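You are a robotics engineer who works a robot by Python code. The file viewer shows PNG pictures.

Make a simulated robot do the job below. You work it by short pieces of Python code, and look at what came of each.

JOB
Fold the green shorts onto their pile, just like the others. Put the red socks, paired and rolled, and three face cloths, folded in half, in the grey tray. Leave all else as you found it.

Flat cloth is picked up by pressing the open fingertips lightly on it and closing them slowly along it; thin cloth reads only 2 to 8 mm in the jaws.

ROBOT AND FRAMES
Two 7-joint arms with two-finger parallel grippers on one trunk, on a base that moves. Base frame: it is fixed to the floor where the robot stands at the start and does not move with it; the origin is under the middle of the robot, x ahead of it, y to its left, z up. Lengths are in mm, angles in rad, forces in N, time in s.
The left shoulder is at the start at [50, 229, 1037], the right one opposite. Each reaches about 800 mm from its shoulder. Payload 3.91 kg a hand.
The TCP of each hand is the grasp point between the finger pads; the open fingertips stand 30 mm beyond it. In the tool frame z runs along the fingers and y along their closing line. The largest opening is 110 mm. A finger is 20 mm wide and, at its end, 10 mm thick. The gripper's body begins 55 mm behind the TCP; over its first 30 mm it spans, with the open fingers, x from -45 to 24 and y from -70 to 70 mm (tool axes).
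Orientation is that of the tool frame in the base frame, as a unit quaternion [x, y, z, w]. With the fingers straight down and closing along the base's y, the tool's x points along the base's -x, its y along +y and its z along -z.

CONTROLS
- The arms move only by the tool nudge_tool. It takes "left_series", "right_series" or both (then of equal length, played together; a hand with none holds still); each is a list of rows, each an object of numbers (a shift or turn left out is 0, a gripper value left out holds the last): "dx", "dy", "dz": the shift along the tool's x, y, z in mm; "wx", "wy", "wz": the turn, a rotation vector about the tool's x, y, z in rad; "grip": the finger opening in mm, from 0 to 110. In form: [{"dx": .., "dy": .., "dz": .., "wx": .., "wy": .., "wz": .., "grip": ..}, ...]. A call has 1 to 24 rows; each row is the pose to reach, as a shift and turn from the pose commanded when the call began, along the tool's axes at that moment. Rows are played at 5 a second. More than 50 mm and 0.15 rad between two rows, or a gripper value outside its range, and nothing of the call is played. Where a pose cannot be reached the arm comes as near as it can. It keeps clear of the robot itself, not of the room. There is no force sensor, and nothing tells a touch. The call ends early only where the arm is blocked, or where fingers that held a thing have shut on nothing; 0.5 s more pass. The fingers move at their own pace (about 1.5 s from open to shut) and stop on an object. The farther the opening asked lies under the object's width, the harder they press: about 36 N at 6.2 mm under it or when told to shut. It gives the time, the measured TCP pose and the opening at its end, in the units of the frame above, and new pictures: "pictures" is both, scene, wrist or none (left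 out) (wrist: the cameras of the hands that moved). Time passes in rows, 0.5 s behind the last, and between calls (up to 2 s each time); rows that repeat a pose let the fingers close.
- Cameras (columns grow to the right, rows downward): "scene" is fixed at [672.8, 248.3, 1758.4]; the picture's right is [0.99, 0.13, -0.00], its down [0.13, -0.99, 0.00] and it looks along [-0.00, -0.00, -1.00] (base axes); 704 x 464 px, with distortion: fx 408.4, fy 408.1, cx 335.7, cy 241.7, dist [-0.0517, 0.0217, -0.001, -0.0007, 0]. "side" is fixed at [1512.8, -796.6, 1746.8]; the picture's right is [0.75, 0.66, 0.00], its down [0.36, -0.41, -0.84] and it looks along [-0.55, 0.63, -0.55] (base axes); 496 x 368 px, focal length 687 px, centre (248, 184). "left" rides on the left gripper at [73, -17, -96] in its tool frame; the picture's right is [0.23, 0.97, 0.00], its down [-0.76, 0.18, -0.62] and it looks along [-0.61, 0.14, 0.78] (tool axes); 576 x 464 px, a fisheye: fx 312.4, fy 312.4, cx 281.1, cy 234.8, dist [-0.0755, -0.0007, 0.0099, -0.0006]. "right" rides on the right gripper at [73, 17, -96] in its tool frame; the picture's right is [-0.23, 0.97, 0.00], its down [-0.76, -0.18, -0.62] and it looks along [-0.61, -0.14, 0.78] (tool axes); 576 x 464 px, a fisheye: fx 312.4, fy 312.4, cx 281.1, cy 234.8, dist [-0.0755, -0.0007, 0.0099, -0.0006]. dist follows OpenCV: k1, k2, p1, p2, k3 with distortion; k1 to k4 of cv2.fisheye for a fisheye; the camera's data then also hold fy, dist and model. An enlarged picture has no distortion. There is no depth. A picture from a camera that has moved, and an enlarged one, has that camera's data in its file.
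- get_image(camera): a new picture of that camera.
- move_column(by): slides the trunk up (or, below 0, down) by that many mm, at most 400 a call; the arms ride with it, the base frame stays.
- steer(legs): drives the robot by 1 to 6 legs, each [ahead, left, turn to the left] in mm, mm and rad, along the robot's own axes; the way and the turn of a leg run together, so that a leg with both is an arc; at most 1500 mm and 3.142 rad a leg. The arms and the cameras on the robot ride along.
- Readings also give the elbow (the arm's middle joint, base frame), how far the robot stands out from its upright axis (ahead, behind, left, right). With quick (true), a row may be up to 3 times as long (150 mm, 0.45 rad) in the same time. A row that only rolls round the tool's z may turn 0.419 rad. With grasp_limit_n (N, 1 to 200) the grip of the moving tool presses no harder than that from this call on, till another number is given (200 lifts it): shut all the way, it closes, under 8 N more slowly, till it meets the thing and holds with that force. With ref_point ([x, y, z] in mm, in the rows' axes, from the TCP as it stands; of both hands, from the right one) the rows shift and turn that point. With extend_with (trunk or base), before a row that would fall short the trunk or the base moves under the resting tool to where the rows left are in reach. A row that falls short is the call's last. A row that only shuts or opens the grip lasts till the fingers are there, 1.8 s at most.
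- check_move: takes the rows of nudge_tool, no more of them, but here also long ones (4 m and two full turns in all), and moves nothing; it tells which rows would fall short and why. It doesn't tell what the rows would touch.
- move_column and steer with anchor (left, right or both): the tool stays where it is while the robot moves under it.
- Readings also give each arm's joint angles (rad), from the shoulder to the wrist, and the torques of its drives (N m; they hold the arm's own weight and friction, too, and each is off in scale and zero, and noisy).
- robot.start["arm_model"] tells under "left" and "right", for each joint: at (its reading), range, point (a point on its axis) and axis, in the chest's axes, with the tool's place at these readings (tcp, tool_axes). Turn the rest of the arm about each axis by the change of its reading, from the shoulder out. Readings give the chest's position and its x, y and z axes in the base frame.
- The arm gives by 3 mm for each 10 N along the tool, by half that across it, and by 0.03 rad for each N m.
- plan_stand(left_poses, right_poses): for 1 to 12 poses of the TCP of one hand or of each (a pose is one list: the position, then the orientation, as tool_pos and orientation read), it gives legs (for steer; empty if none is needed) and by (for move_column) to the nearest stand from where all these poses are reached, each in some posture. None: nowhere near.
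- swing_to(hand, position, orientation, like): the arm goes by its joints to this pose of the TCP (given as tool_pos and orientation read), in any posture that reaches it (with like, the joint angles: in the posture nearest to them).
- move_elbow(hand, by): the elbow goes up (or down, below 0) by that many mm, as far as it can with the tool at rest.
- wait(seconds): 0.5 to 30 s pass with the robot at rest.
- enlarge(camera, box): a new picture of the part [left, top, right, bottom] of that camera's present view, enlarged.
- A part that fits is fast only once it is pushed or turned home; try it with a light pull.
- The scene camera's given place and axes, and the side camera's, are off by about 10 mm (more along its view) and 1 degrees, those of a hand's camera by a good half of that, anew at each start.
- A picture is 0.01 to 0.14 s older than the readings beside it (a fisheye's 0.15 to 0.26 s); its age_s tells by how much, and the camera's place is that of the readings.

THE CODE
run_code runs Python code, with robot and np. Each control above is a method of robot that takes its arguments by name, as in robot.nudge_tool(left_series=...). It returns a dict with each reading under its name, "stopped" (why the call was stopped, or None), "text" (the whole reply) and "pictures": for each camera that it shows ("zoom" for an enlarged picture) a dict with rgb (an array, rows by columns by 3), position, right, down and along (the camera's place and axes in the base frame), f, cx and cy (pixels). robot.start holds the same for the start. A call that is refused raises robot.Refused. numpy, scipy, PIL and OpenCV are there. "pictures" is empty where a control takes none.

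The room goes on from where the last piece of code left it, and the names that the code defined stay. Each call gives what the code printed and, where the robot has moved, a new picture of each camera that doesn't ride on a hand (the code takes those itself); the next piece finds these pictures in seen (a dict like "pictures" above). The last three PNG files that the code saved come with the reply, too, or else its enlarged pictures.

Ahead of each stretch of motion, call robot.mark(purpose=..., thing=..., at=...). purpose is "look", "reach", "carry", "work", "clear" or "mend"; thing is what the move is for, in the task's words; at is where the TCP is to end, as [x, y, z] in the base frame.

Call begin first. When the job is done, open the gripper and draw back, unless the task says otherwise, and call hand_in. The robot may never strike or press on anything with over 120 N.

Request:
begin()

```text
The code runs in /workdir/runs/start0.
t: 0.0
left_tool_pos: [358.3, 215.0, 961.9]
left_orientation: [0.002, 1.0, 0.001, 0.003]
left_finger_gap: 110.0
left_joint angles: [1.958, 1.0, -1.606, 2.138, 1.901, -1.7, 1.154]
left_joint torques: [8.53, -1.55, 4.4, -1.91, 0.0, 0.05, -0.05]
left_elbow: [220.9, 479.0, 1105.9]
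right_tool_pos: [418.0, -38.8, 977.6]
right_orientation: [0.004, 1.0, -0.003, 0.002]
right_finger_gap: 110.0
right_joint angles: [2.082, 0.356, -1.778, 1.693, -1.103, 1.506, -1.864]
right_joint torques: [13.01, 2.54, 5.94, -2.65, 0.22, 0.14, 0.03]
right_elbow: [311.0, -319.1, 1178.9]
trunk travel left (down, up): [-257.0, 246.0]
robot x, y, heading: [-2.2, 2.2, -0.004]
stands out: [460.0, 300.0, 540.0, 380.0]
chest position: [0.2, 0.1, 1037.3]
chest axes: [[1.0, 0.0, 0.0], [0.0, 1.0, 0.0], [0.0, 0.0, 1.0]]
at 0 s; pictures: scene, side
```

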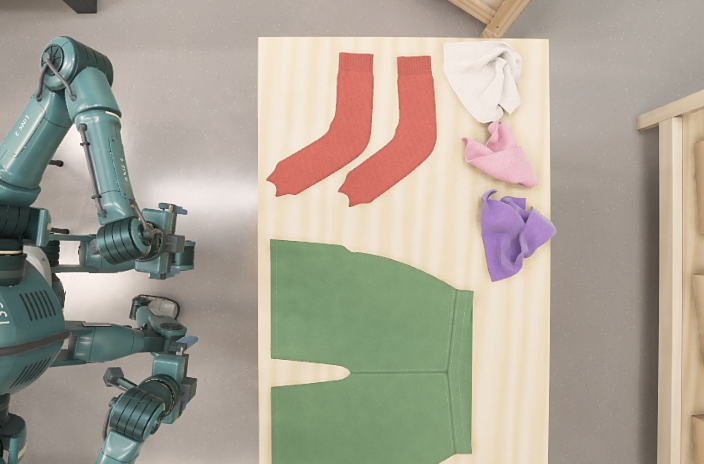

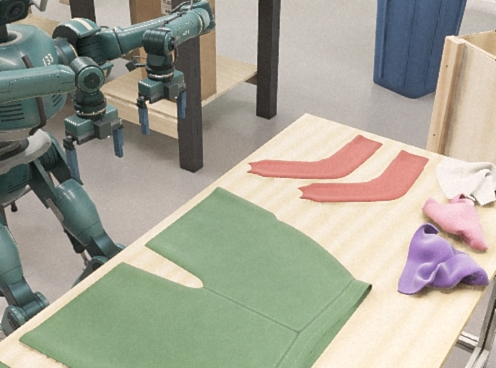

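```python
import numpy as np, json
from PIL import Image
print(robot.start.keys())
print(robot.start['arm_model'])
for k,v in robot.start['pictures'].items():
    print(k,{a:b for a,b in v.items() if a!='rgb'})
P={}
for c in ['left','right','scene']:
    r=robot.get_image(camera=c)
    p=r['pictures'][c]; P[c]=p
    print(c,{a:b for a,b in p.items() if a!='rgb'})
    Image.fromarray(p['rgb']).resize((p['rgb'].shape[1]*2,p['rgb'].shape[0]*2),Image.LANCZOS).save(f'{c}.png')
```

```text
dict_keys(['stopped', 'text', 't', 'left_tool_pos', 'left_orientation', 'left_finger_gap', 'left_joint angles', 'left_joint torques', 'left_elbow', 'right_tool_pos', 'right_orientation', 'right_finger_gap', 'right_joint angles', 'right_joint torques', 'right_elbow', 'trunk travel left (down, up)', 'robot x, y, heading', 'stands out', 'chest position', 'chest axes', 'pictures', 'arm_model'])
{'left': {'at': [1.95913, 0.99938, -1.6064, 2.1389, 1.90084, -1.70065, 1.15349], 'range': [[-1.15192, 2.96706], [-0.40143, 2.56563], [-2.56563, 2.56563], [0.03491, 2.51327], [-2.86234, 2.86234], [-2.00713, 2.00713], [-3.00197, 3.00197]], 'point': [[50.0, 164.6, 0.0], [50.0, 229.0, 0.0], [96.6, 307.2, 19.0], [221.0, 478.9, 69.2], [276.2, 400.1, 88.2], [357.3, 214.9, 114.8], [357.6, 214.9, 59.8]], 'axis': [[0.0, -1.0, 0.0], [-0.3786, 0.0, 0.9256], [-0.5005, -0.8412, -0.2047], [0.3506, 0.0193, -0.9363], [-0.3979, 0.9081, -0.1303], [-0.9157, -0.4019, -0.005], [-0.0049, -0.0013, 1.0]], 'slides': [False, False, False, False, False, False, False], 'tcp': [358.3, 215.1, -75.2], 'tool_axes': [[-1.0, 0.0037, -0.0049], [0.0037, 1.0, 0.0013], [0.0049, 0.0013, -1.0]]}, 'right': {'at': [2.08165, 0.35657, -1.77779, 1.69262, -1.10357, 1.50692, -1.86384], 'range': [[-1.15192, 2.96706], [-0.40143, 2.56563], [-2.56563, 2.56563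], [0.03491, 2.51327], [-2.86234, 2.86234], [-2.00713, 2.00713], [-3.00197, 3.00197]], 'point': [[50.0, -164.6, 0.0], [50.0, -229.0, 0.0], [126.0, -261.5, 42.6], [311.4, -318.9, 141.8], [357.0, -232.1, 144.3], [417.4, -37.8, 130.4], [417.6, -38.1, 75.4]], 'axis': [[0.0, -1.0, 0.0], [0.4889, 0.0, -0.8724], [0.8175, -0.3491, 0.4581], [-0.4158, 0.1927, 0.8888], [0.2962, 0.9527, -0.0679], [-0.955, 0.2966, -0.0042], [0.0028, -0.0051, -1.0]], 'slides': [False, False, False, False, False, False, False], 'tcp': [418.0, -38.8, -59.6], 'tool_axes': [[-1.0, 0.0082, -0.0029], [0.0082, 1.0, -0.0051], [0.0028, -0.0051, -1.0]]}}
scene {'position': array([ 672.8,  248.3, 1758.4]), 'right': array([ 0.9919,  0.1268, -0.0033]), 'down': array([ 0.1268, -0.9919,  0.0035]), 'along': array([-0.0028, -0.0039, -1.    ]), 'f': 408.4, 'cx': 335.7, 'cy': 241.7, 'fy': 408.1, 'dist': array([-0.0517,  0.0217, -0.001 , -0.0007,  0.    ]), 'model': 'radial', 'age_s': 0.101}
right {'position': array([ 345.2,  -20.4, 1072.4]), 'right': array([ 0.2354,  0.9719, -0.004 ]), 'down': array([ 0.7582, -0.181 ,  0.6264]), 'along': array([ 0.6081, -0.1505, -0.7795]), 'f': 312.4, 'cx': 281.1, 'cy': 234.8, 'fy': 312.4, 'dist': array([-0.0755, -0.0007,  0.0099, -0.0006]), 'model': 'fisheye', 'age_s': 0.21}
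left {'position': array([ 285.3,  198.2, 1057.5]), 'right': array([-2.234e-01,  9.747e-01,  4.000e-04]), 'down': array([0.7592, 0.1738, 0.6273]), 'along': array([ 0.6114,  0.1404, -0.7788]), 'f': 312.4, 'cx': 281.1, 'cy': 234.8, 'fy': 312.4, 'dist': array([-0.0755, -0.0007,  0.0099, -0.0006]), 'model': 'fisheye', 'age_s': 0.187}
side {'position': array([1512.8, -796.6, 1746.8]), 'right': array([0.7498, 0.6617, 0.    ]), 'down': array([ 0.3615, -0.4096, -0.8376]), 'along': array([-0.5543,  0.628 , -0.5463]), 'f': 686.7, 'cx': 248.0, 'cy': 184.0, 'age_s': 0.113}
left {'position': array([ 285.3,  198.2, 1057.5]), 'right': array([-2.234e-01,  9.747e-01,  4.000e-04]), 'down': array([0.7592, 0.1738, 0.6273]), 'along': array([ 0.6114,  0.1404, -0.7788]), 'f': 312.4, 'cx': 281.1, 'cy': 234.8, 'fy': 312.4, 'dist': array([-0.0755, -0.0007,  0.0099, -0.0006]), 'model': 'fisheye', 'age_s': 0.187}
right {'position': array([ 345.2,  -20.4, 1072.4]), 'right': array([ 0.2354,  0.9719, -0.004 ]), 'down': array([ 0.7582, -0.181 ,  0.6264]), 'along': array([ 0.6081, -0.1505, -0.7795]), 'f': 312.4, 'cx': 281.1, 'cy': 234.8, 'fy': 312.4, 'dist': array([-0.0755, -0.0007,  0.0099, -0.0006]), 'model': 'fisheye', 'age_s': 0.21}
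scene {'position': array([ 672.8,  248.3, 1758.4]), 'right': array([ 0.9919,  0.1268, -0.0033]), 'down': array([ 0.1268, -0.9919,  0.0035]), 'along': array([-0.0028, -0.0039, -1.    ]), 'f': 408.4, 'cx': 335.7, 'cy': 241.7, 'fy': 408.1, 'dist': array([-0.0517,  0.0217, -0.001 , -0.0007,  0.    ]), 'model': 'radial', 'age_s': 0.101}
at 0 s; pictures: left.png, right.png, scene.png
```

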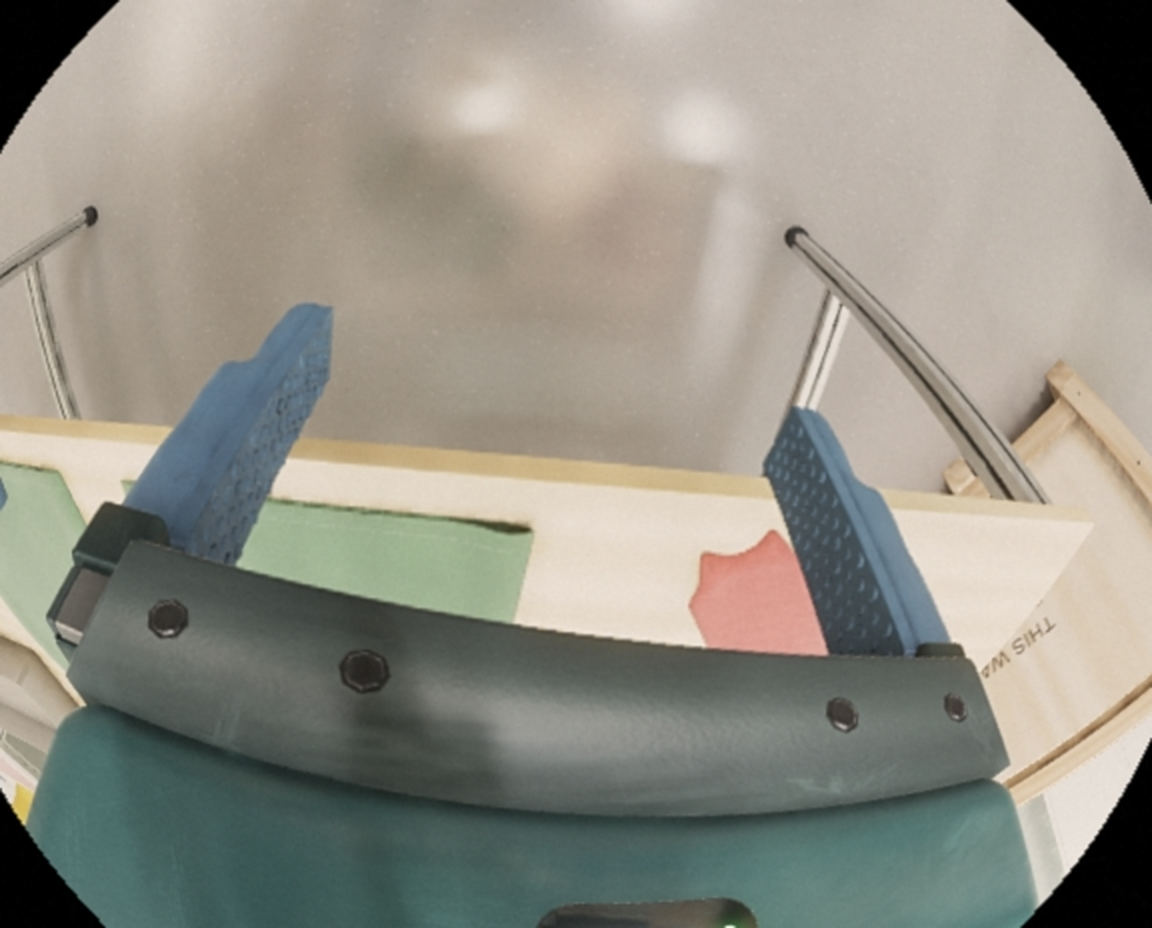

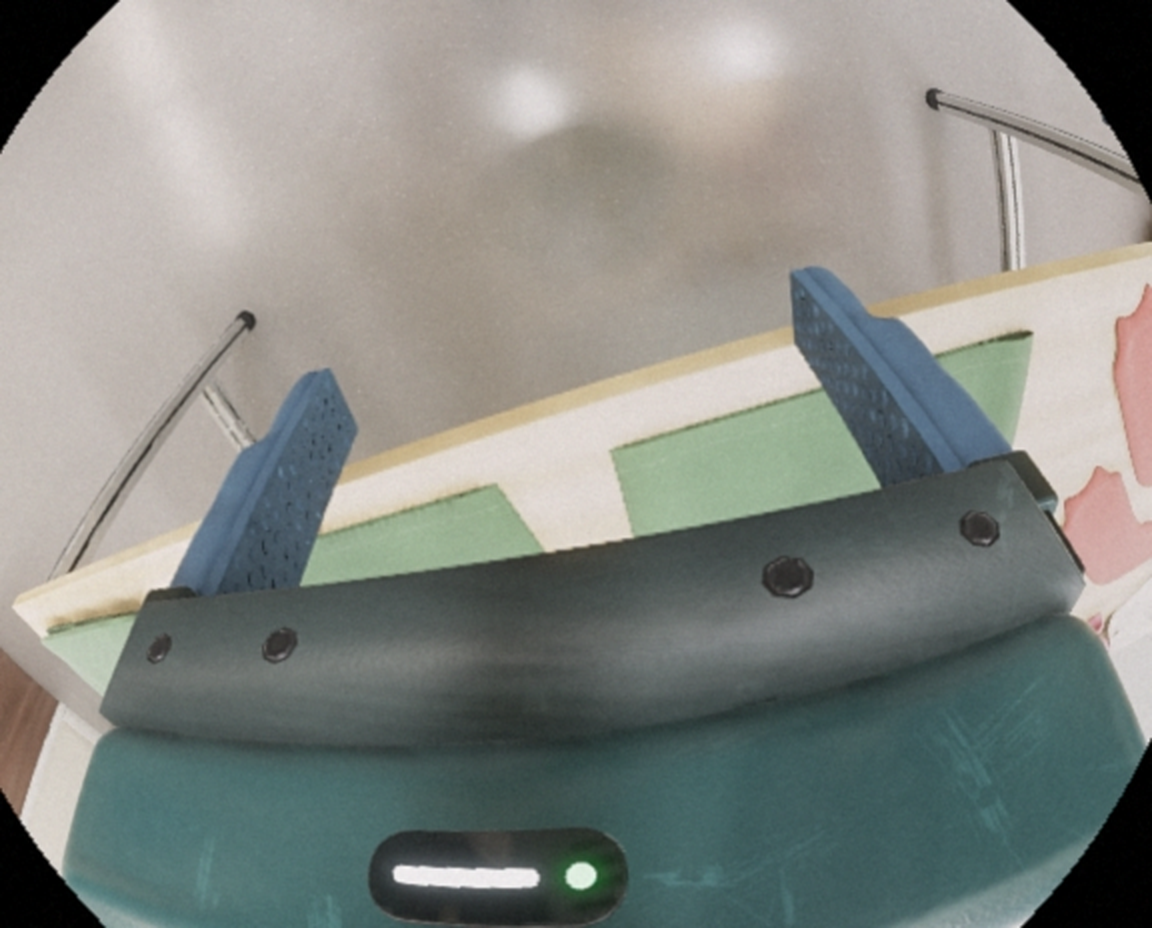

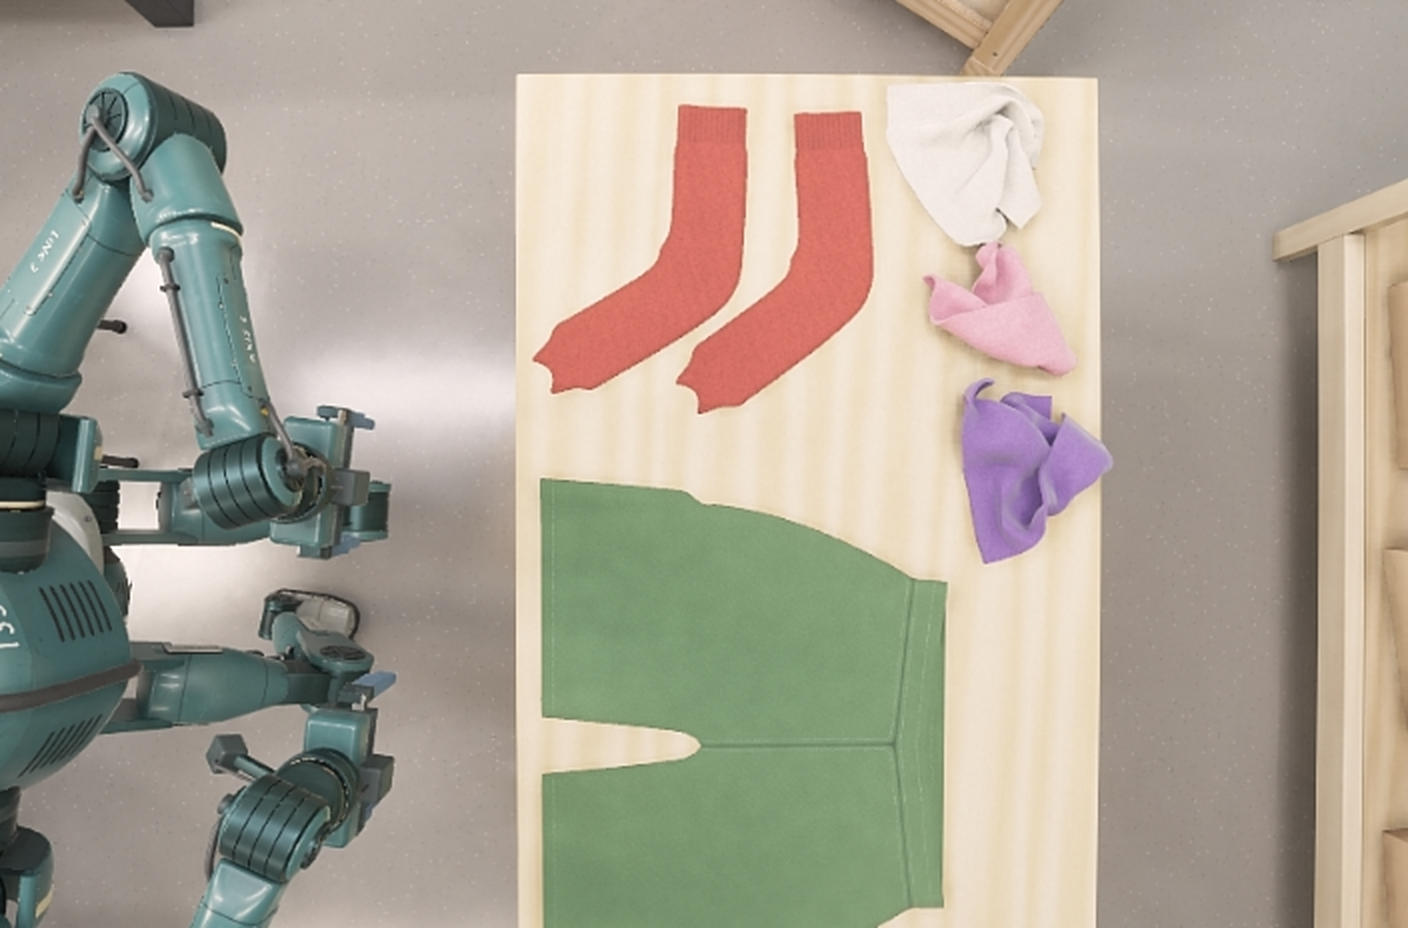

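```python
def zoom(cam,box,name=None):
    r=robot.enlarge(camera=cam,box=box)
    p=r['pictures']['zoom']
    if name: Image.fromarray(p['rgb']).save(name)
    return p
p=zoom('side',[0,0,496,368],'z1.png'); print(p['rgb'].shape,{a:b for a,b in p.items() if a!='rgb'})
p=zoom('scene',[420,20,580,300],'z2.png'); print(p['rgb'].shape)
p=zoom('scene',[500,0,704,464],'z3.png'); print(p['rgb'].shape)
```

```text
(368, 496, 3) {'position': array([1512.8, -796.6, 1746.8]), 'right': array([0.7498, 0.6617, 0.    ]), 'down': array([ 0.3615, -0.4096, -0.8376]), 'along': array([-0.5543,  0.628 , -0.5463]), 'f': 686.7, 'cx': 248.0, 'cy': 184.0, 'age_s': 0.113}
(461, 704, 3)
(461, 704, 3)
at 0 s; pictures: z1.png, z2.png, z3.png
```

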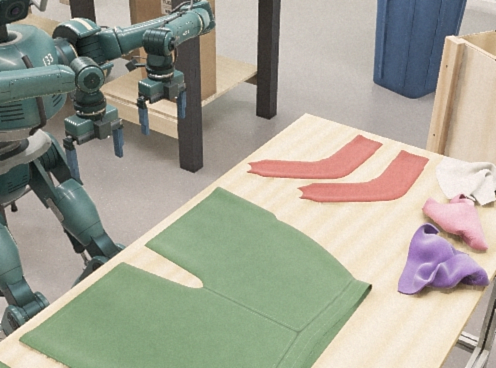

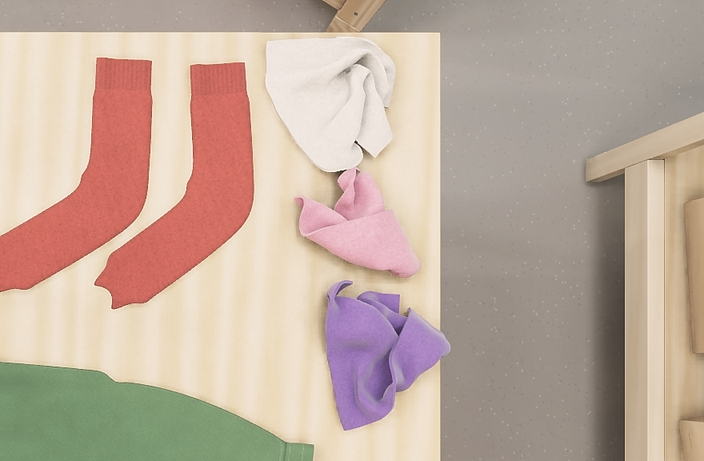

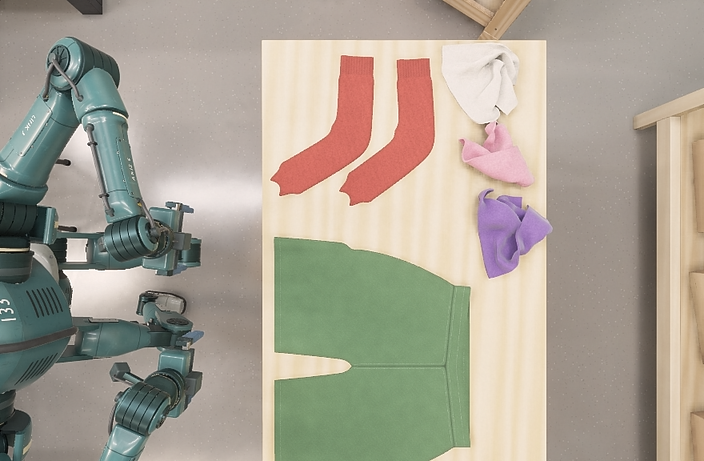

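```python
import cv2
from scipy.spatial.transform import Rotation as Rot, Slerp
np.set_printoptions(precision=3,suppress=True,linewidth=160)
def camR(p): 
    M=np.array([p['right'],p['down'],p['along']],float).T
    u,s,vt=np.linalg.svd(M); return u@vt
def Kmat(p): return np.array([[p['f'],0,p['cx']],[0,p.get('fy',p['f']),p['cy']],[0,0,1.]])
def rays(p,uv):
    uv=np.array(uv,float).reshape(-1,1,2); m=p.get('model')
    if m=='fisheye':
        x=(uv[:,0,0]-p['cx'])/p['f']; y=(uv[:,0,1]-p['cy'])/p['fy']; rd=np.hypot(x,y)+1e-12; k=p['dist']; th=rd.copy()
        for _ in range(20):
            th-= (th*(1+k[0]*th**2+k[1]*th**4+k[2]*th**6+k[3]*th**8)-rd)/(1+3*k[0]*th**2+5*k[1]*th**4+7*k[2]*th**6+9*k[3]*th**8)
        d=np.c_[np.sin(th)*x/rd,np.sin(th)*y/rd,np.cos(th)]
    else:
        n=cv2.undistortPoints(uv,Kmat(p),np.array(p['dist']) if m=='radial' else None)[:,0]
        d=np.c_[n,np.ones(len(n))]
    d=d@camR(p).T
    return d/np.linalg.norm(d,axis=1)[:,None]
def proj(p,X):
    X=np.array(X,float).reshape(-1,3); c=(X-p['position'])@camR(p); m=p.get('model')
    if m=='fisheye':
        r=np.hypot(c[:,0],c[:,1])+1e-12; th=np.arctan2(r,c[:,2]); k=p['dist']
        rd=th*(1+k[0]*th**2+k[1]*th**4+k[2]*th**6+k[3]*th**8)
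        return np.c_[p['cx']+p['f']*rd*c[:,0]/r,p['cy']+p['fy']*rd*c[:,1]/r]
    x=c[:,0]/c[:,2]; y=c[:,1]/c[:,2]
    if m=='radial':
        k1,k2,p1,p2,k3=p['dist']; r2=x*x+y*y; f=1+k1*r2+k2*r2*r2+k3*r2**3
        x,y=x*f+2*p1*x*y+p2*(r2+2*x*x), y*f+p1*(r2+2*y*y)+2*p2*x*y
    uv=np.c_[p['cx']+p['f']*x,p['cy']+p.get('fy',p['f'])*y]; uv[c[:,2]<=0]=-1e4
    return uv
def onz(p,uv,z):
    d=rays(p,uv); t=(z-p['position'][2])/d[:,2]; return p['position']+d*t[:,None]
def tri(obs):
    A=np.zeros((3,3));b=np.zeros(3);L=[]
    for p,uv in obs:
        d=rays(p,uv)[0]; M=np.eye(3)-np.outer(d,d); A+=M;b+=M@p['position'];L.append((M,p['position']))
    X=np.linalg.solve(A,b); return X,[round(float(np.linalg.norm(M@(X-o))),1) for M,o in L]
S0=robot.start['pictures']['scene']; D0=robot.start['pictures']['side']; L0=P['left']; R0=P['right']
print('corner',tri([(S0,(258,37)),(D0,(306,113)),(L0,(546.5,260.5))]))
print('corner',tri([(S0,(258,37)),(D0,(306,113))]))
print('hem L',tri([(S0,(270.5,239)),(D0,(219,187)),(L0,(266.5,264)),(R0,(516,167))]))
print('hem L',tri([(L0,(266.5,264)),(R0,(516,167))]))
print('hem Li',tri([(S0,(271,358.5)),(D0,(145,245)),(L0,(60.5,240)),(R0,(305,225))]))
print('hem Li',tri([(L0,(60.5,240)),(R0,(305,225))]))
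print('hem Ri',tri([(S0,(271,387)),(D0,(123,263)),(R0,(248.5,242))]))
print('hem R',tri([(D0,(19,340)),(R0,(23,317))]))
print('waist',tri([(S0,(473,291)),(D0,(372,285))]))
print('crotch',tri([(S0,(350.5,372.5)),(D0,(203,286))]))
```

```text
corner (array([431.067, 694.739, 807.813]), [5.0, 4.4, 3.9])
corner (array([424.254, 702.578, 798.664]), [1.7, 1.7])
hem L (array([517.616, 230.513, 808.623]), [1.5, 6.1, 7.6, 3.0])
hem L (array([523.435, 235.554, 803.711]), [4.7, 4.7])
hem Li (array([552.454, -46.086, 804.509]), [2.2, 4.3, 5.8, 4.8])
hem Li (array([551.197, -42.666, 806.229]), [4.6, 4.6])
hem Ri (array([ 559.641, -115.891,  799.786]), [2.4, 3.9, 3.8])
hem R (array([ 583.749, -442.617,  876.573]), [62.9, 62.9])
waist (array([1001.687,  169.131,  808.088]), [2.6, 2.6])
crotch (array([741.9  , -58.539, 803.414]), [2.6, 2.6])
at 0 s; pictures: none, as the robot has not moved
```

```python
a=zoom('left',[0,290,100,440]); b=zoom('right',[0,280,100,440]); c=zoom('right',[500,260,576,440]); d=zoom('left',[480,280,576,464])
print(a['rgb'].shape,{k:v for k,v in a.items() if k!='rgb'})
Image.fromarray(np.vstack([np.hstack([a['rgb'],b['rgb']]),np.hstack([c['rgb'],d['rgb']])])).save('z1.png')
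for p,uv in [(L0,(10,380)),(L0,(10,340)),(R0,(5,365)),(R0,(25,390)),(R0,(565,340)),(L0,(520,420)),(R0,(7,303))]:
    print(uv,rays(p,uv),onz(p,uv,0),onz(p,uv,800))
print(onz(S0,[(258,37),(549,39),(548,463),(259,463)],800))
```

```text
(576, 576, 3) {'position': array([ 285.3,  198.2, 1057.5]), 'right': array([-0.223,  0.975,  0.   ]), 'down': array([0.759, 0.174, 0.627]), 'along': array([ 0.611,  0.14 , -0.779]), 'f': 297.7, 'cx': 638.3, 'cy': -62.7, 'age_s': 0.187}
(10, 380) [[ 0.783 -0.61  -0.121]] [[ 7113.927 -5124.061     0.   ]] [[ 1948.063 -1097.764   800.   ]]
(10, 340) [[ 0.737 -0.634 -0.232]] [[ 3643.209 -2690.486     0.   ]] [[1102.947 -505.192  800.   ]]
(5, 365) [[ 0.397 -0.905 -0.151]] [[ 3173.036 -6469.194     0.   ]] [[ 1063.498 -1658.456   800.   ]]
(25, 390) [[ 0.477 -0.871 -0.12 ]] [[ 4625.54  -7831.791     0.   ]] [[ 1432.448 -2004.569   800.   ]]
(565, 340) [[ 0.724  0.657 -0.208]] [[4088.387 3376.315    0.   ]] [[1296.006  842.399  800.   ]]
(520, 420) [[ 0.558  0.828 -0.061]] [[ 9909.094 14479.431     0.   ]] [[2628.682 3675.663  800.   ]]
(7, 303) [[ 0.309 -0.897 -0.316]] [[ 1392.944 -3064.391     0.   ]] [[ 611.337 -793.603  800.   ]]
[[ 425.838  703.053  800.   ]
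 [1114.663  789.541  800.   ]
 [1245.111 -219.965  800.   ]
 [ 555.615 -304.196  800.   ]]
at 0 s; pictures: z1.png
```

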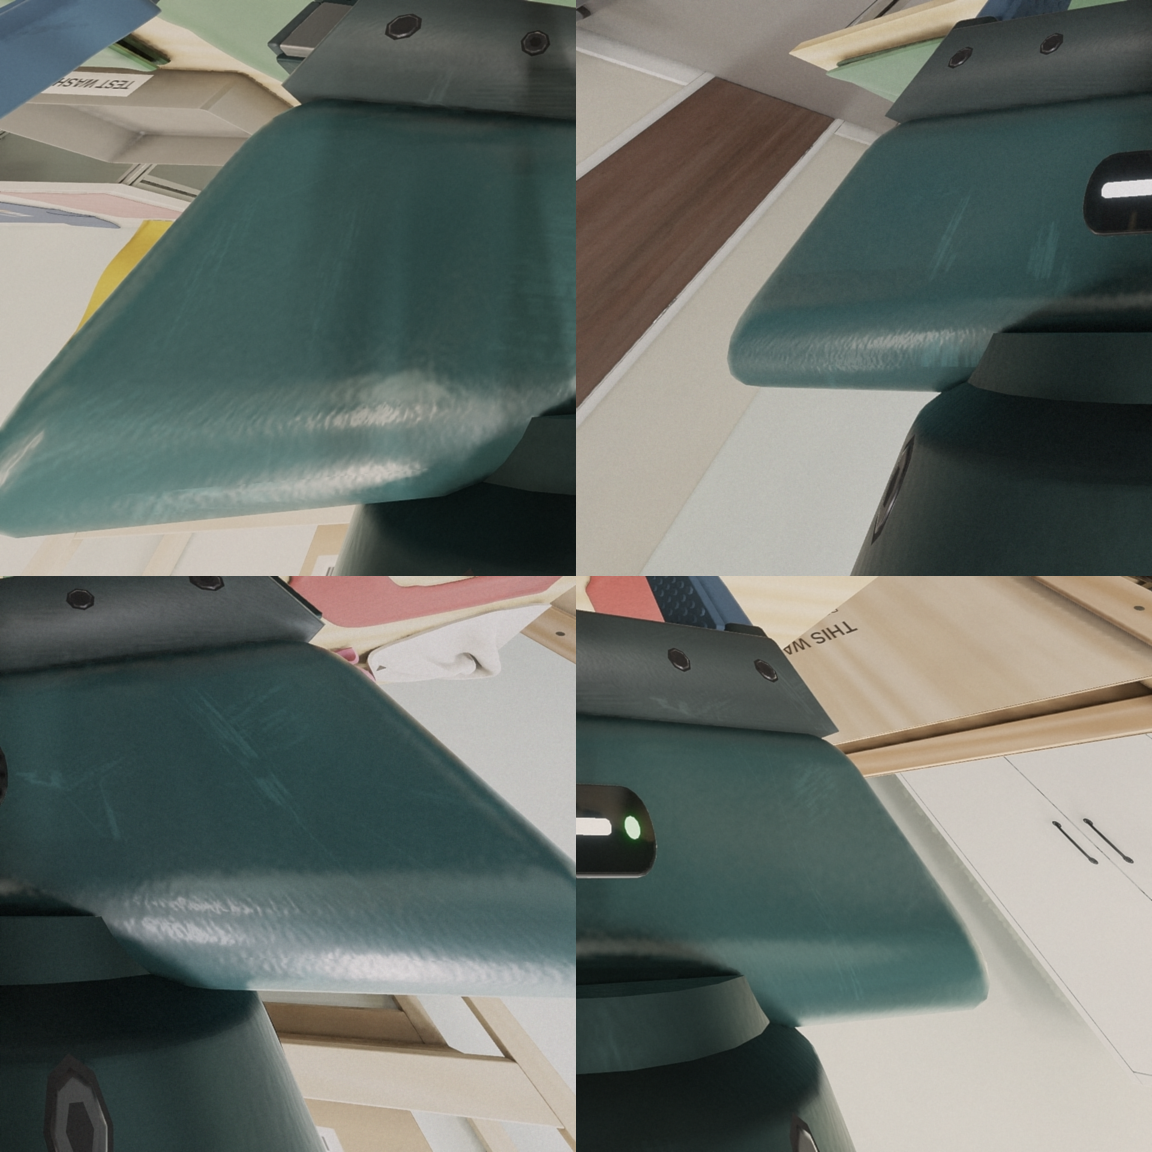

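```python
a=zoom('left',[0,290,50,400]); 
b=zoom('left',[0,200,90,340])
c=zoom('side',[0,280,140,368])
print({k:v for k,v in a.items() if k!='rgb'})
Image.fromarray(a['rgb'][::-1,::-1]).resize((1152,1152),Image.LANCZOS).save('z1.png')
Image.fromarray(b['rgb'][::-1,::-1]).resize((1152,1152),Image.LANCZOS).save('z2.png')
Image.fromarray(c['rgb']).save('z3.png')
```

```text
{'position': array([ 285.3,  198.2, 1057.5]), 'right': array([-0.223,  0.975,  0.   ]), 'down': array([0.759, 0.174, 0.627]), 'along': array([ 0.611,  0.14 , -0.779]), 'f': 302.1, 'cx': 647.6, 'cy': -72.0, 'age_s': 0.187}
at 0 s; pictures: z1.png, z2.png, z3.png
```

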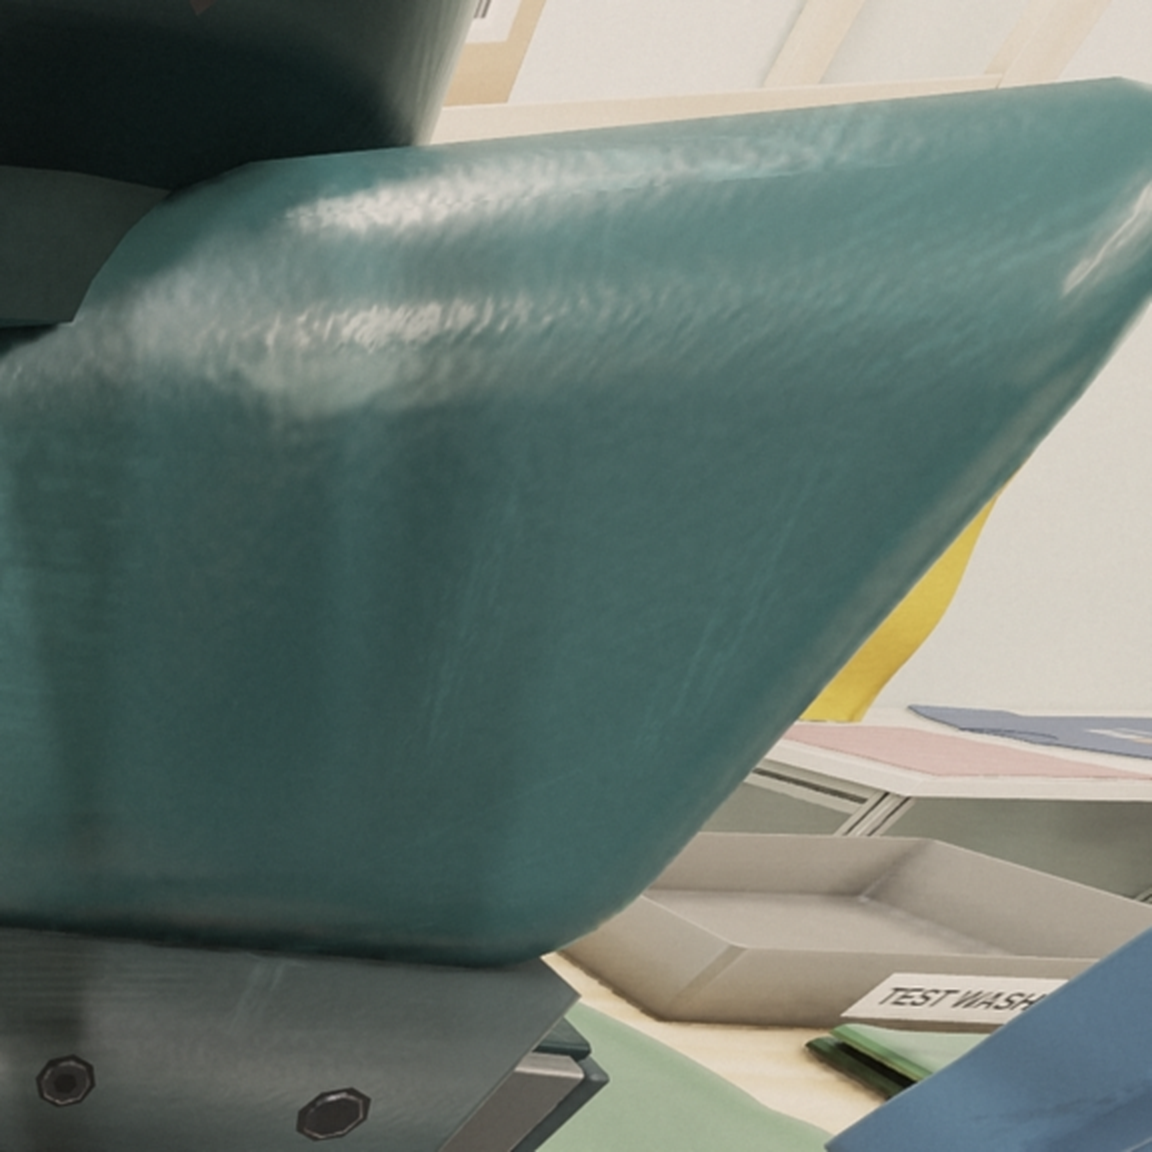

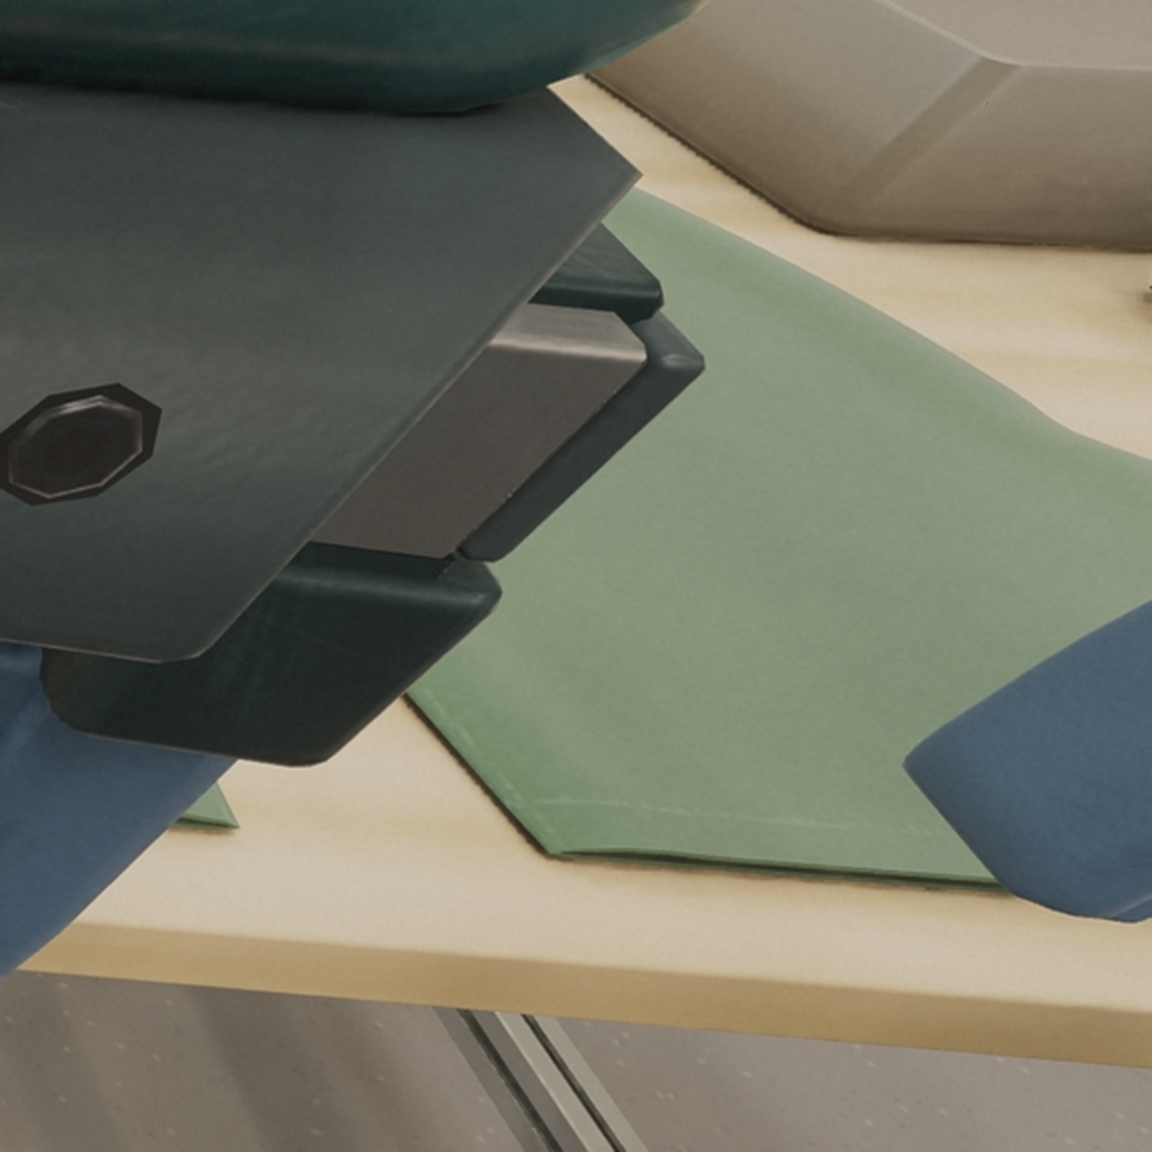

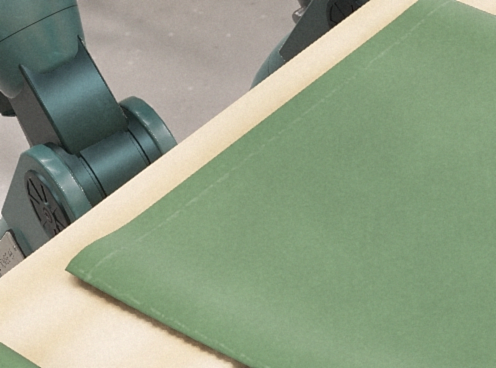

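```python
a=zoom('side',[0,0,250,368]); b=zoom('scene',[0,170,260,464])
ZA,ZB=a,b
Image.fromarray(a['rgb']).resize((992,736),Image.LANCZOS).save('z1.png')
a2=zoom('side',[0,100,200,350]); ZA2=a2
Image.fromarray(a2['rgb']).resize((992,736),Image.LANCZOS).save('z2.png')
Image.fromarray(b['rgb']).resize((1408,922),Image.LANCZOS).save('z3.png')
TH=0.126
U=np.array([np.cos(TH),np.sin(TH),0]);V=np.array([-np.sin(TH),np.cos(TH),0]);Z=np.array([0,0,1.])
RT=np.array([U,V,Z]).T
def toT(X): return np.array(X,float)@RT
def toB(X): return np.array(X,float)@RT.T
print('feet',toT(onz(L0,[(397,118),(45,107)],10)),toT(onz(R0,[(467,49),(123,160)],10)))
print(toT(tri([(L0,(397,118)),(R0,(467,49))])[0]),toT(tri([(L0,(45,107)),(R0,(123,160))])[0]))
print('corners',toT(onz(S0,[(258,37),(549,39),(548,463),(259,463)],800)),toT(onz(R0,(7,303),800)))
```

```text
feet [[ 562.556  610.483   10.   ]
 [ 541.826 -842.315   10.   ]] [[ 545.622  600.848   10.   ]
 [ 535.263 -841.645   10.   ]]
[556.804 612.675  -2.759] [ 537.217 -836.464   16.505]
corners [[ 510.813  643.966  800.   ]
 [1205.045  643.206  800.   ]
 [1207.598 -374.691  800.   ]
 [ 512.983 -371.607  800.   ]] [[ 506.761 -864.137  800.   ]]
at 0 s; pictures: z1.png, z2.png, z3.png
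```

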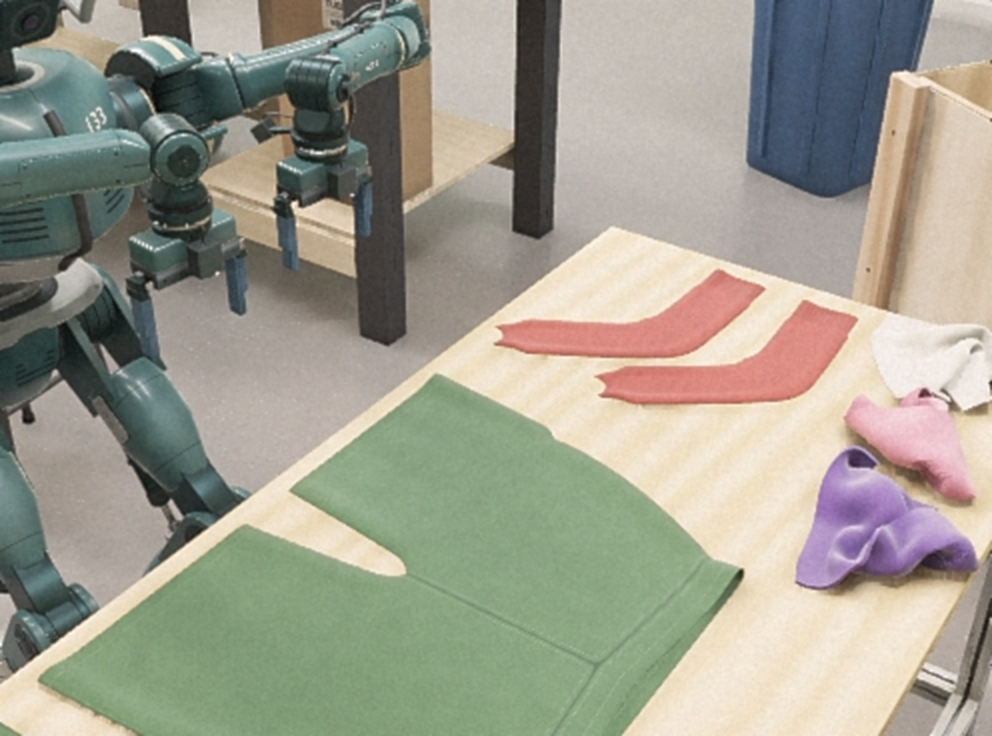

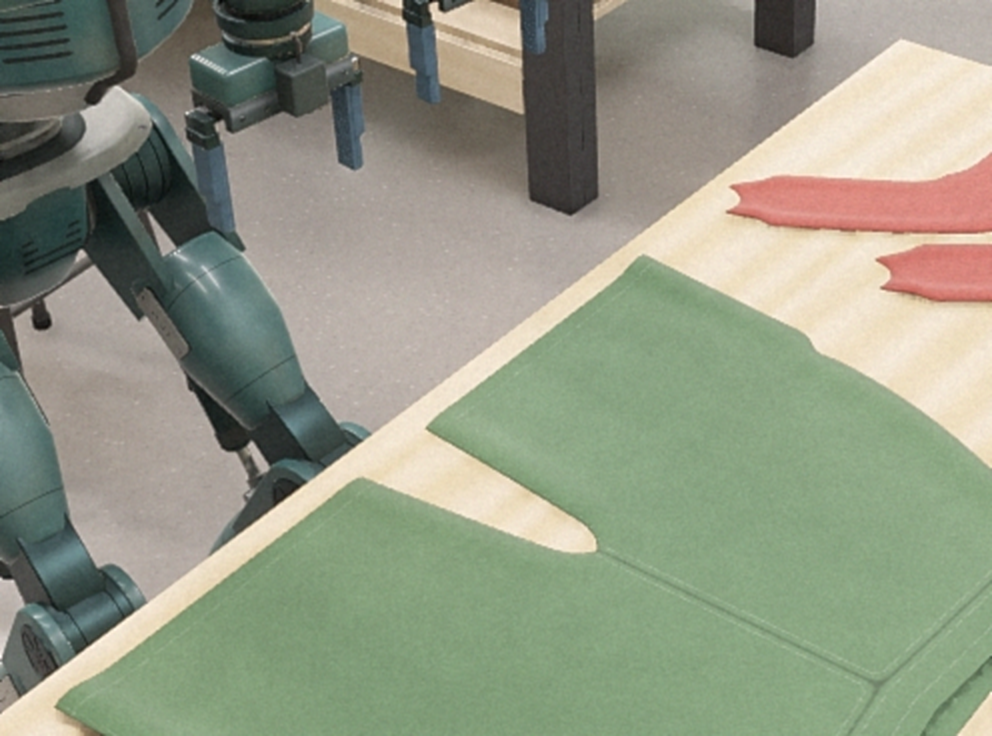

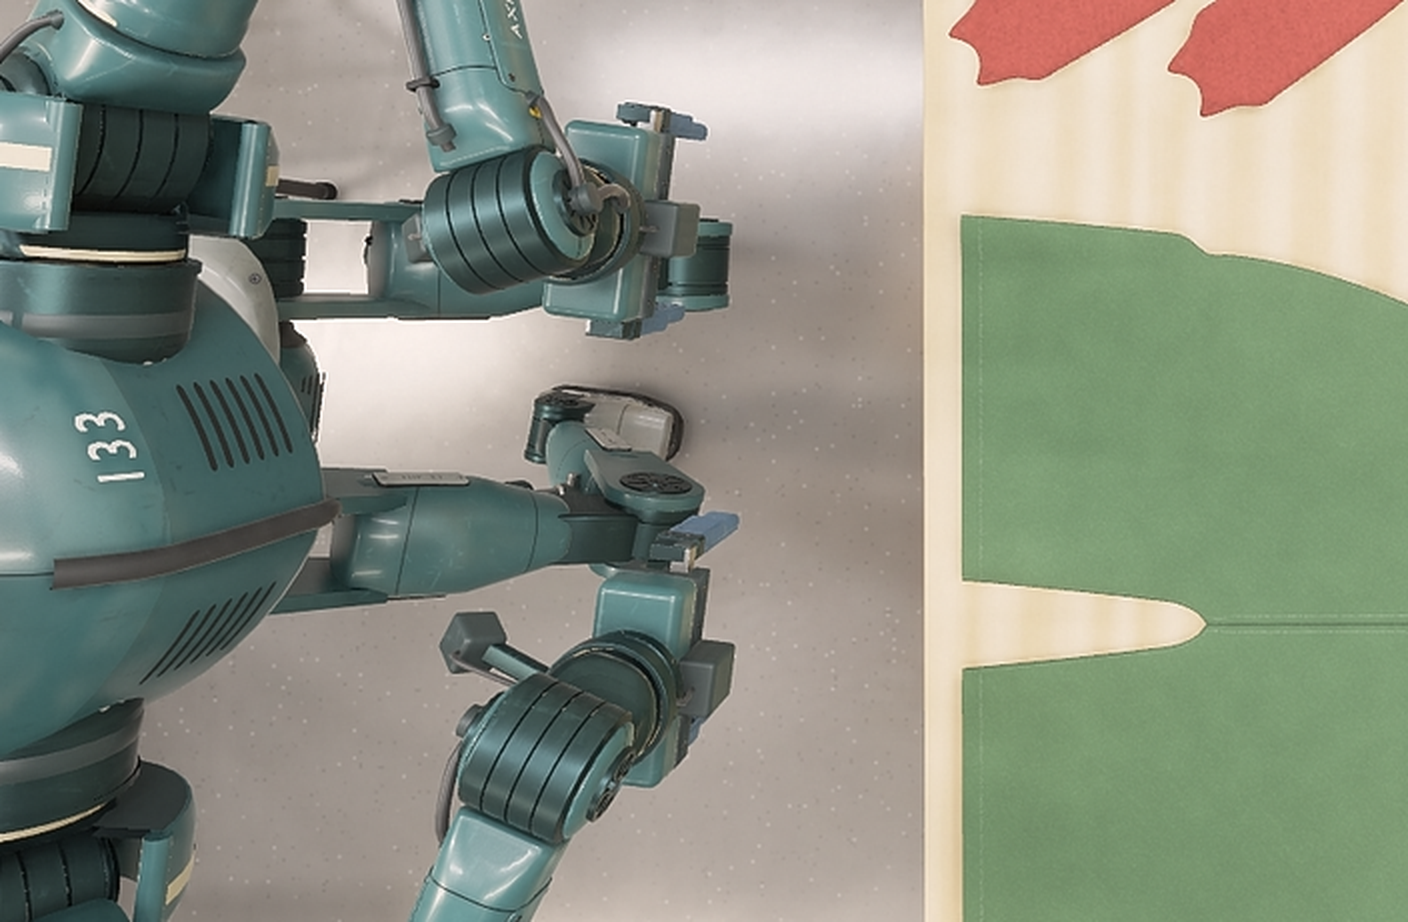

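```python
from scipy.optimize import least_squares
AM=robot.start['arm_model']
def fk(hand,q):
    m=AM[hand]; R=np.eye(3); t=np.zeros(3); pts=[]
    for i in range(7):
        a=np.array(m['axis'][i]); a=a/np.linalg.norm(a); p=np.array(m['point'][i])
        pts.append(R@p+t)
        Ri=Rot.from_rotvec(a*(q[i]-m['at'][i])).as_matrix()
        t=t+R@(p-Ri@p); R=R@Ri
    return R@np.array(m['tcp'])+t, R@np.array(m['tool_axes']).T, np.array(pts)
ST={k:v for k,v in robot.start.items() if k!='pictures'}
CMD={}
def meas(h): return toT(ST[h+'_tool_pos']), RT.T@Rot.from_quat(ST[h+'_orientation']).as_matrix()
def sync(h=None):
    for x in ([h] if h else ['left','right']): CMD[x]=meas(x)
sync()
def base():
    x,y,a=ST['robot x, y, heading']; p=toT([x,y,0]); return np.array([p[0],p[1],a-TH])
def ori(yaw=0,tilt=0,tdir=None,roll=0):
    # fingers down; yaw about vertical (0: closing along v, camera on robot side); tilt: fingers lean towards direction tdir (default yaw)
    R=Rot.from_euler('z',np.radians(yaw)).as_matrix()@np.diag([-1.,1,-1])
    d=np.radians(yaw if tdir is None else tdir); ax=np.array([np.sin(d),-np.cos(d),0])
    return Rot.from_rotvec(ax*np.radians(tilt)).as_matrix()@R
def chestT(b=None,z=None):
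    if b is None:
        return toT(ST['chest position']), RT.T@np.array(ST['chest axes']).T
    return np.array([b[0],b[1],z if z else ST['chest position'][2]]), Rot.from_euler('z',b[2]).as_matrix()
def ik(hand,p,R,b=None,z=None,q0=None):
    c,Rc=chestT(b,z); pc=Rc.T@(np.array(p,float)-c); Rr=Rc.T@R
    rg=np.array(AM[hand]['range']); q0=np.array(ST[hand+'_joint angles'] if q0 is None else q0)
    q0=np.clip(q0,rg[:,0]+.031,rg[:,1]-.031)
    def f(q):
        P_,R_,_=fk(hand,q); return np.r_[P_-pc,200*Rot.from_matrix(R_@Rr.T).as_rotvec(),2*(q-q0)]
    s=least_squares(f,q0,bounds=(rg[:,0]+.03,rg[:,1]-.03),max_nfev=60)
    pts=fk(hand,s.x)[2]@Rc.T+c
    return s.x,round(float(np.linalg.norm(s.fun[:6])),1),pts
for h in AM:
    pts=np.array(AM[h]['point']); print(h,np.linalg.norm(pts[3]-pts[1]),np.linalg.norm(pts[5]-pts[3]))
    q=np.array(AM[h]['at']); 
    print(max(np.linalg.norm(fk(h,np.r_[q[:3],e,q[4:]])[2][5]-pts[1]) for e in np.linspace(.035,1,30)))
print(ori(0,30))
pts=toT(onz(S0,[(270.5,239),(271,358.5),(271,387),(350.5,372.5),(473,291),(471,453),(456,289),(344,245),(353,252)],803)); print(pts)
for b in [(260,-150,0),(260,-250,0),(260,-150,-.4),(260,-150,.4)]:
  for h in ['left','right']:
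    print(b,h,[[ik(h,(985,v,830),ori(0,t),b)[1] for t in (20,35,50)] for v in (30,-150,-340)])
```

```text
left 310.6117351292446 300.5878407387764
611.1985428358786
right 310.6754093905728 300.63793839101544
611.3119886089381
[[-0.866  0.     0.5  ]
 [ 0.     1.     0.   ]
 [-0.5    0.    -0.866]]
[[ 542.774  164.56   803.   ]
 [ 543.46  -117.284  803.   ]
 [ 543.183 -185.404  803.   ]
 [ 730.821 -149.982  803.   ]
 [1019.014   42.519  803.   ]
 [1019.101 -345.955  803.   ]
 [ 978.605   47.353  803.   ]
 [ 714.961  150.725  803.   ]
 [ 736.042  134.355  803.   ]]
(260, -150, 0) left [[1.3, 0.1, 0.0], [31.0, 1.4, 0.1], [104.6, 83.7, 68.3]]
(260, -150, 0) right [[99.5, 78.1, 62.2], [30.9, 1.3, 0.0], [0.9, 0.0, 0.1]]
(260, -250, 0) left [[1.4, 0.1, 0.0], [9.7, 0.1, 0.1], [59.5, 33.5, 13.2]]
(260, -250, 0) right [[155.0, 138.1, 126.0], [63.4, 37.8, 18.1], [11.3, 0.1, 0.0]]
(260, -150, -0.4) left [[0.0, 0.0, 0.1], [0.1, 0.0, 0.0], [28.6, 3.6, 0.1]]
(260, -150, -0.4) right [[204.5, 187.3, 174.3], [115.9, 91.6, 72.4], [72.3, 42.2, 16.6]]
(260, -150, 0.4) left [[73.0, 43.0, 17.6], [115.9, 91.6, 72.4], [210.4, 193.5, 180.9]]
(260, -150, 0.4) right [[24.2, 0.4, 0.0], [0.0, 0.0, 0.1], [0.0, 0.0, 0.1]]
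at 0 s; pictures: none, as the robot has not moved
```

```python
GR={'left':110.,'right':110.}
def upd(r):
    for k,v in r.items():
        if k not in('pictures','text'): ST[k]=v
    if r.get('stopped'): print('STOPPED:',r['stopped'])
    return r
def show(hs=('left','right')):
    for h in hs:
        p,R=meas(h); print(h,p.round(1),'cmd',CMD[h][0].round(1),'z',R[:,2].round(2),'y',R[:,1].round(2),'gap',ST[h+'_finger_gap'],'q',ST[h+'_joint angles'],'elb',toT(ST[h+'_elbow']).round())
    print('base',base(),'chest z',ST['chest position'][2],'t',ST['t'])
def mark(purpose,thing,at): robot.mark(purpose=purpose,thing=thing,at=[float(round(x,1)) for x in toB(at)])
def ang(A,B): return np.linalg.norm(Rot.from_matrix(A.T@B).as_rotvec())
def smoothpath(h,wps,step=42,astep=.13,n=None,blend=40,ease=True,start=None):
    # wps: (p,R or None,grip or None); corners rounded; gives rows of absolute (p,R,g)
    p0,R0_=start[:2] if start else CMD[h]; Ps=[np.array(p0,float)];Rs=[R0_];Gs=[start[2] if start else GR[h]]
    for w in wps:
        Ps.append(np.array(w[0],float)); Rs.append(w[1] if len(w)>1 and w[1] is not None else Rs[-1]); Gs.append(w[2] if len(w)>2 and w[2] is not None else Gs[-1])
    Ps=np.array(Ps); c=[max(np.linalg.norm(Ps[i+1]-Ps[i])/step,ang(Rs[i],Rs[i+1])/astep,1e-3) for i in range(len(Ps)-1)]
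    s=np.r_[0,np.cumsum(c)]; sl=Slerp(s,Rot.from_matrix(np.array(Rs)))
    N=n or max(1,int(np.ceil(s[-1]+(1 if ease and s[-1]>1.5 else 0))))
    if ease and N>=3:
        w=np.ones(N); w[0]=.5; w[-1]=.5
    else: w=np.ones(N)
    ts=np.clip(np.cumsum(w)/w.sum()*s[-1],0,s[-1]); out=[]
    lin=lambda t: np.array([np.interp(t,s,Ps[:,k]) for k in range(3)])
    for t in ts:
        hw=min(blend/step,t,s[-1]-t)
        p=np.mean([lin(x) for x in np.linspace(t-hw,t+hw,9)],0) if hw>0 else lin(t)
        out.append((p,sl(t).as_matrix(),float(np.interp(t,s,Gs))))
    return out
def torows(h,path,frm=None):
    p0,R0_=frm or CMD[h]; rows=[]
    for p,R,g in path:
        d=R0_.T@(p-p0); w=Rot.from_matrix(R0_.T@R).as_rotvec()
        r=dict(dx=d[0],dy=d[1],dz=d[2],wx=w[0],wy=w[1],wz=w[2]); r={k:round(float(v),4) for k,v in r.items()}
        if g is not None: r['grip']=round(float(g),1)
        rows.append(r)
    return rows
PIC={}
def play(left=None,right=None,pictures=None,**kw):
    ps={h:list(x) for h,x in(('left',left),('right',right)) if x}
    N=max(len(x) for x in ps.values())
    for h in ps: ps[h]+= [ps[h][-1]]*(N-len(ps[h]))
    nch=int(np.ceil(N/24)); sz=int(np.ceil(N/nch))
    for i in range(0,N,sz):
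        a={h+'_series':torows(h,x[i:i+sz]) for h,x in ps.items()}
        if pictures and i+sz>=N: a['pictures']=pictures
        b0=base(); z0=ST['chest position'][2]
        r=upd(robot.nudge_tool(**a,**kw)); PIC.update(r['pictures'])
        for h,x in ps.items():
            e=x[i:i+sz][-1]; CMD[h]=(e[0],e[1])
            if e[2] is not None: GR[h]=e[2]
        if r.get('stopped'):
            print(r['text'][:900]); sync(); return r
    return r
def go(left=None,right=None,pictures=None,kw={},**k):
    ps={h:smoothpath(h,w,**k) for h,w in(('left',left),('right',right)) if w}
    if len(ps)==2:
        k=dict(k); k['n']=max(len(x) for x in ps.values())
        ps={h:smoothpath(h,w,**k) for h,w in(('left',left),('right',right))}
    return play(pictures=pictures,**ps,**kw)
def chk(left=None,right=None):
    a={h+'_series':torows(h,[(np.array(w[0],float),w[1],None) for w in x]) for h,x in(('left',left),('right',right)) if x}
    r=robot.check_move(**a); print(r['text']); return r
def snap(c):
    PIC[c]=robot.get_image(camera=c)['pictures'][c]; return PIC[c]
def ortho(p,u0,u1,v0,v1,z=803,s=1.0,grid=50):
    # top view: right = -v (robot's right), up = +u
    W=int((v1-v0)*s);H=int((u1-u0)*s)
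    vv,uu=np.meshgrid(v1-(np.arange(W)+.5)/s,u1-(np.arange(H)+.5)/s)
    uv=proj(p,toB(np.c_[uu.ravel(),vv.ravel(),np.full(uu.size,z)])).astype(np.float32)
    im=cv2.remap(np.ascontiguousarray(p['rgb']),uv[:,0].reshape(H,W),uv[:,1].reshape(H,W),cv2.INTER_CUBIC)
    if grid:
        o=im.copy()
        for u in np.arange(np.ceil(u0/grid)*grid,u1,grid):
            y=int((u1-u)*s); cv2.line(o,(0,y),(W,y),(0,0,255),1)
        for v in np.arange(np.ceil(v0/grid)*grid,v1,grid):
            x=int((v1-v)*s); cv2.line(o,(x,0),(x,H),(0,0,255),1)
        im=cv2.addWeighted(im,.8,o,.2,0)
        for u in np.arange(np.ceil(u0/grid)*grid,u1,grid): cv2.putText(im,str(int(u)),(2,int((u1-u)*s)+4),0,.4,(0,0,160),1,cv2.LINE_AA)
        for v in np.arange(np.ceil(v0/grid)*grid,v1,grid): cv2.putText(im,str(int(v)),(int((v1-v)*s)-14,12),0,.4,(0,0,160),1,cv2.LINE_AA)
    return im
def save(im,n): Image.fromarray(im).save(n)
tgt=((500,-450,1130),ori(-25,15))
print(ik('right',*tgt)[:2]); chk(right=[tgt])
```

```text
(array([ 2.286,  0.74 , -1.916,  1.029, -1.347,  1.747, -2.601]), 0.0)
every row is in reach
at 0 s; pictures: scene, side
```

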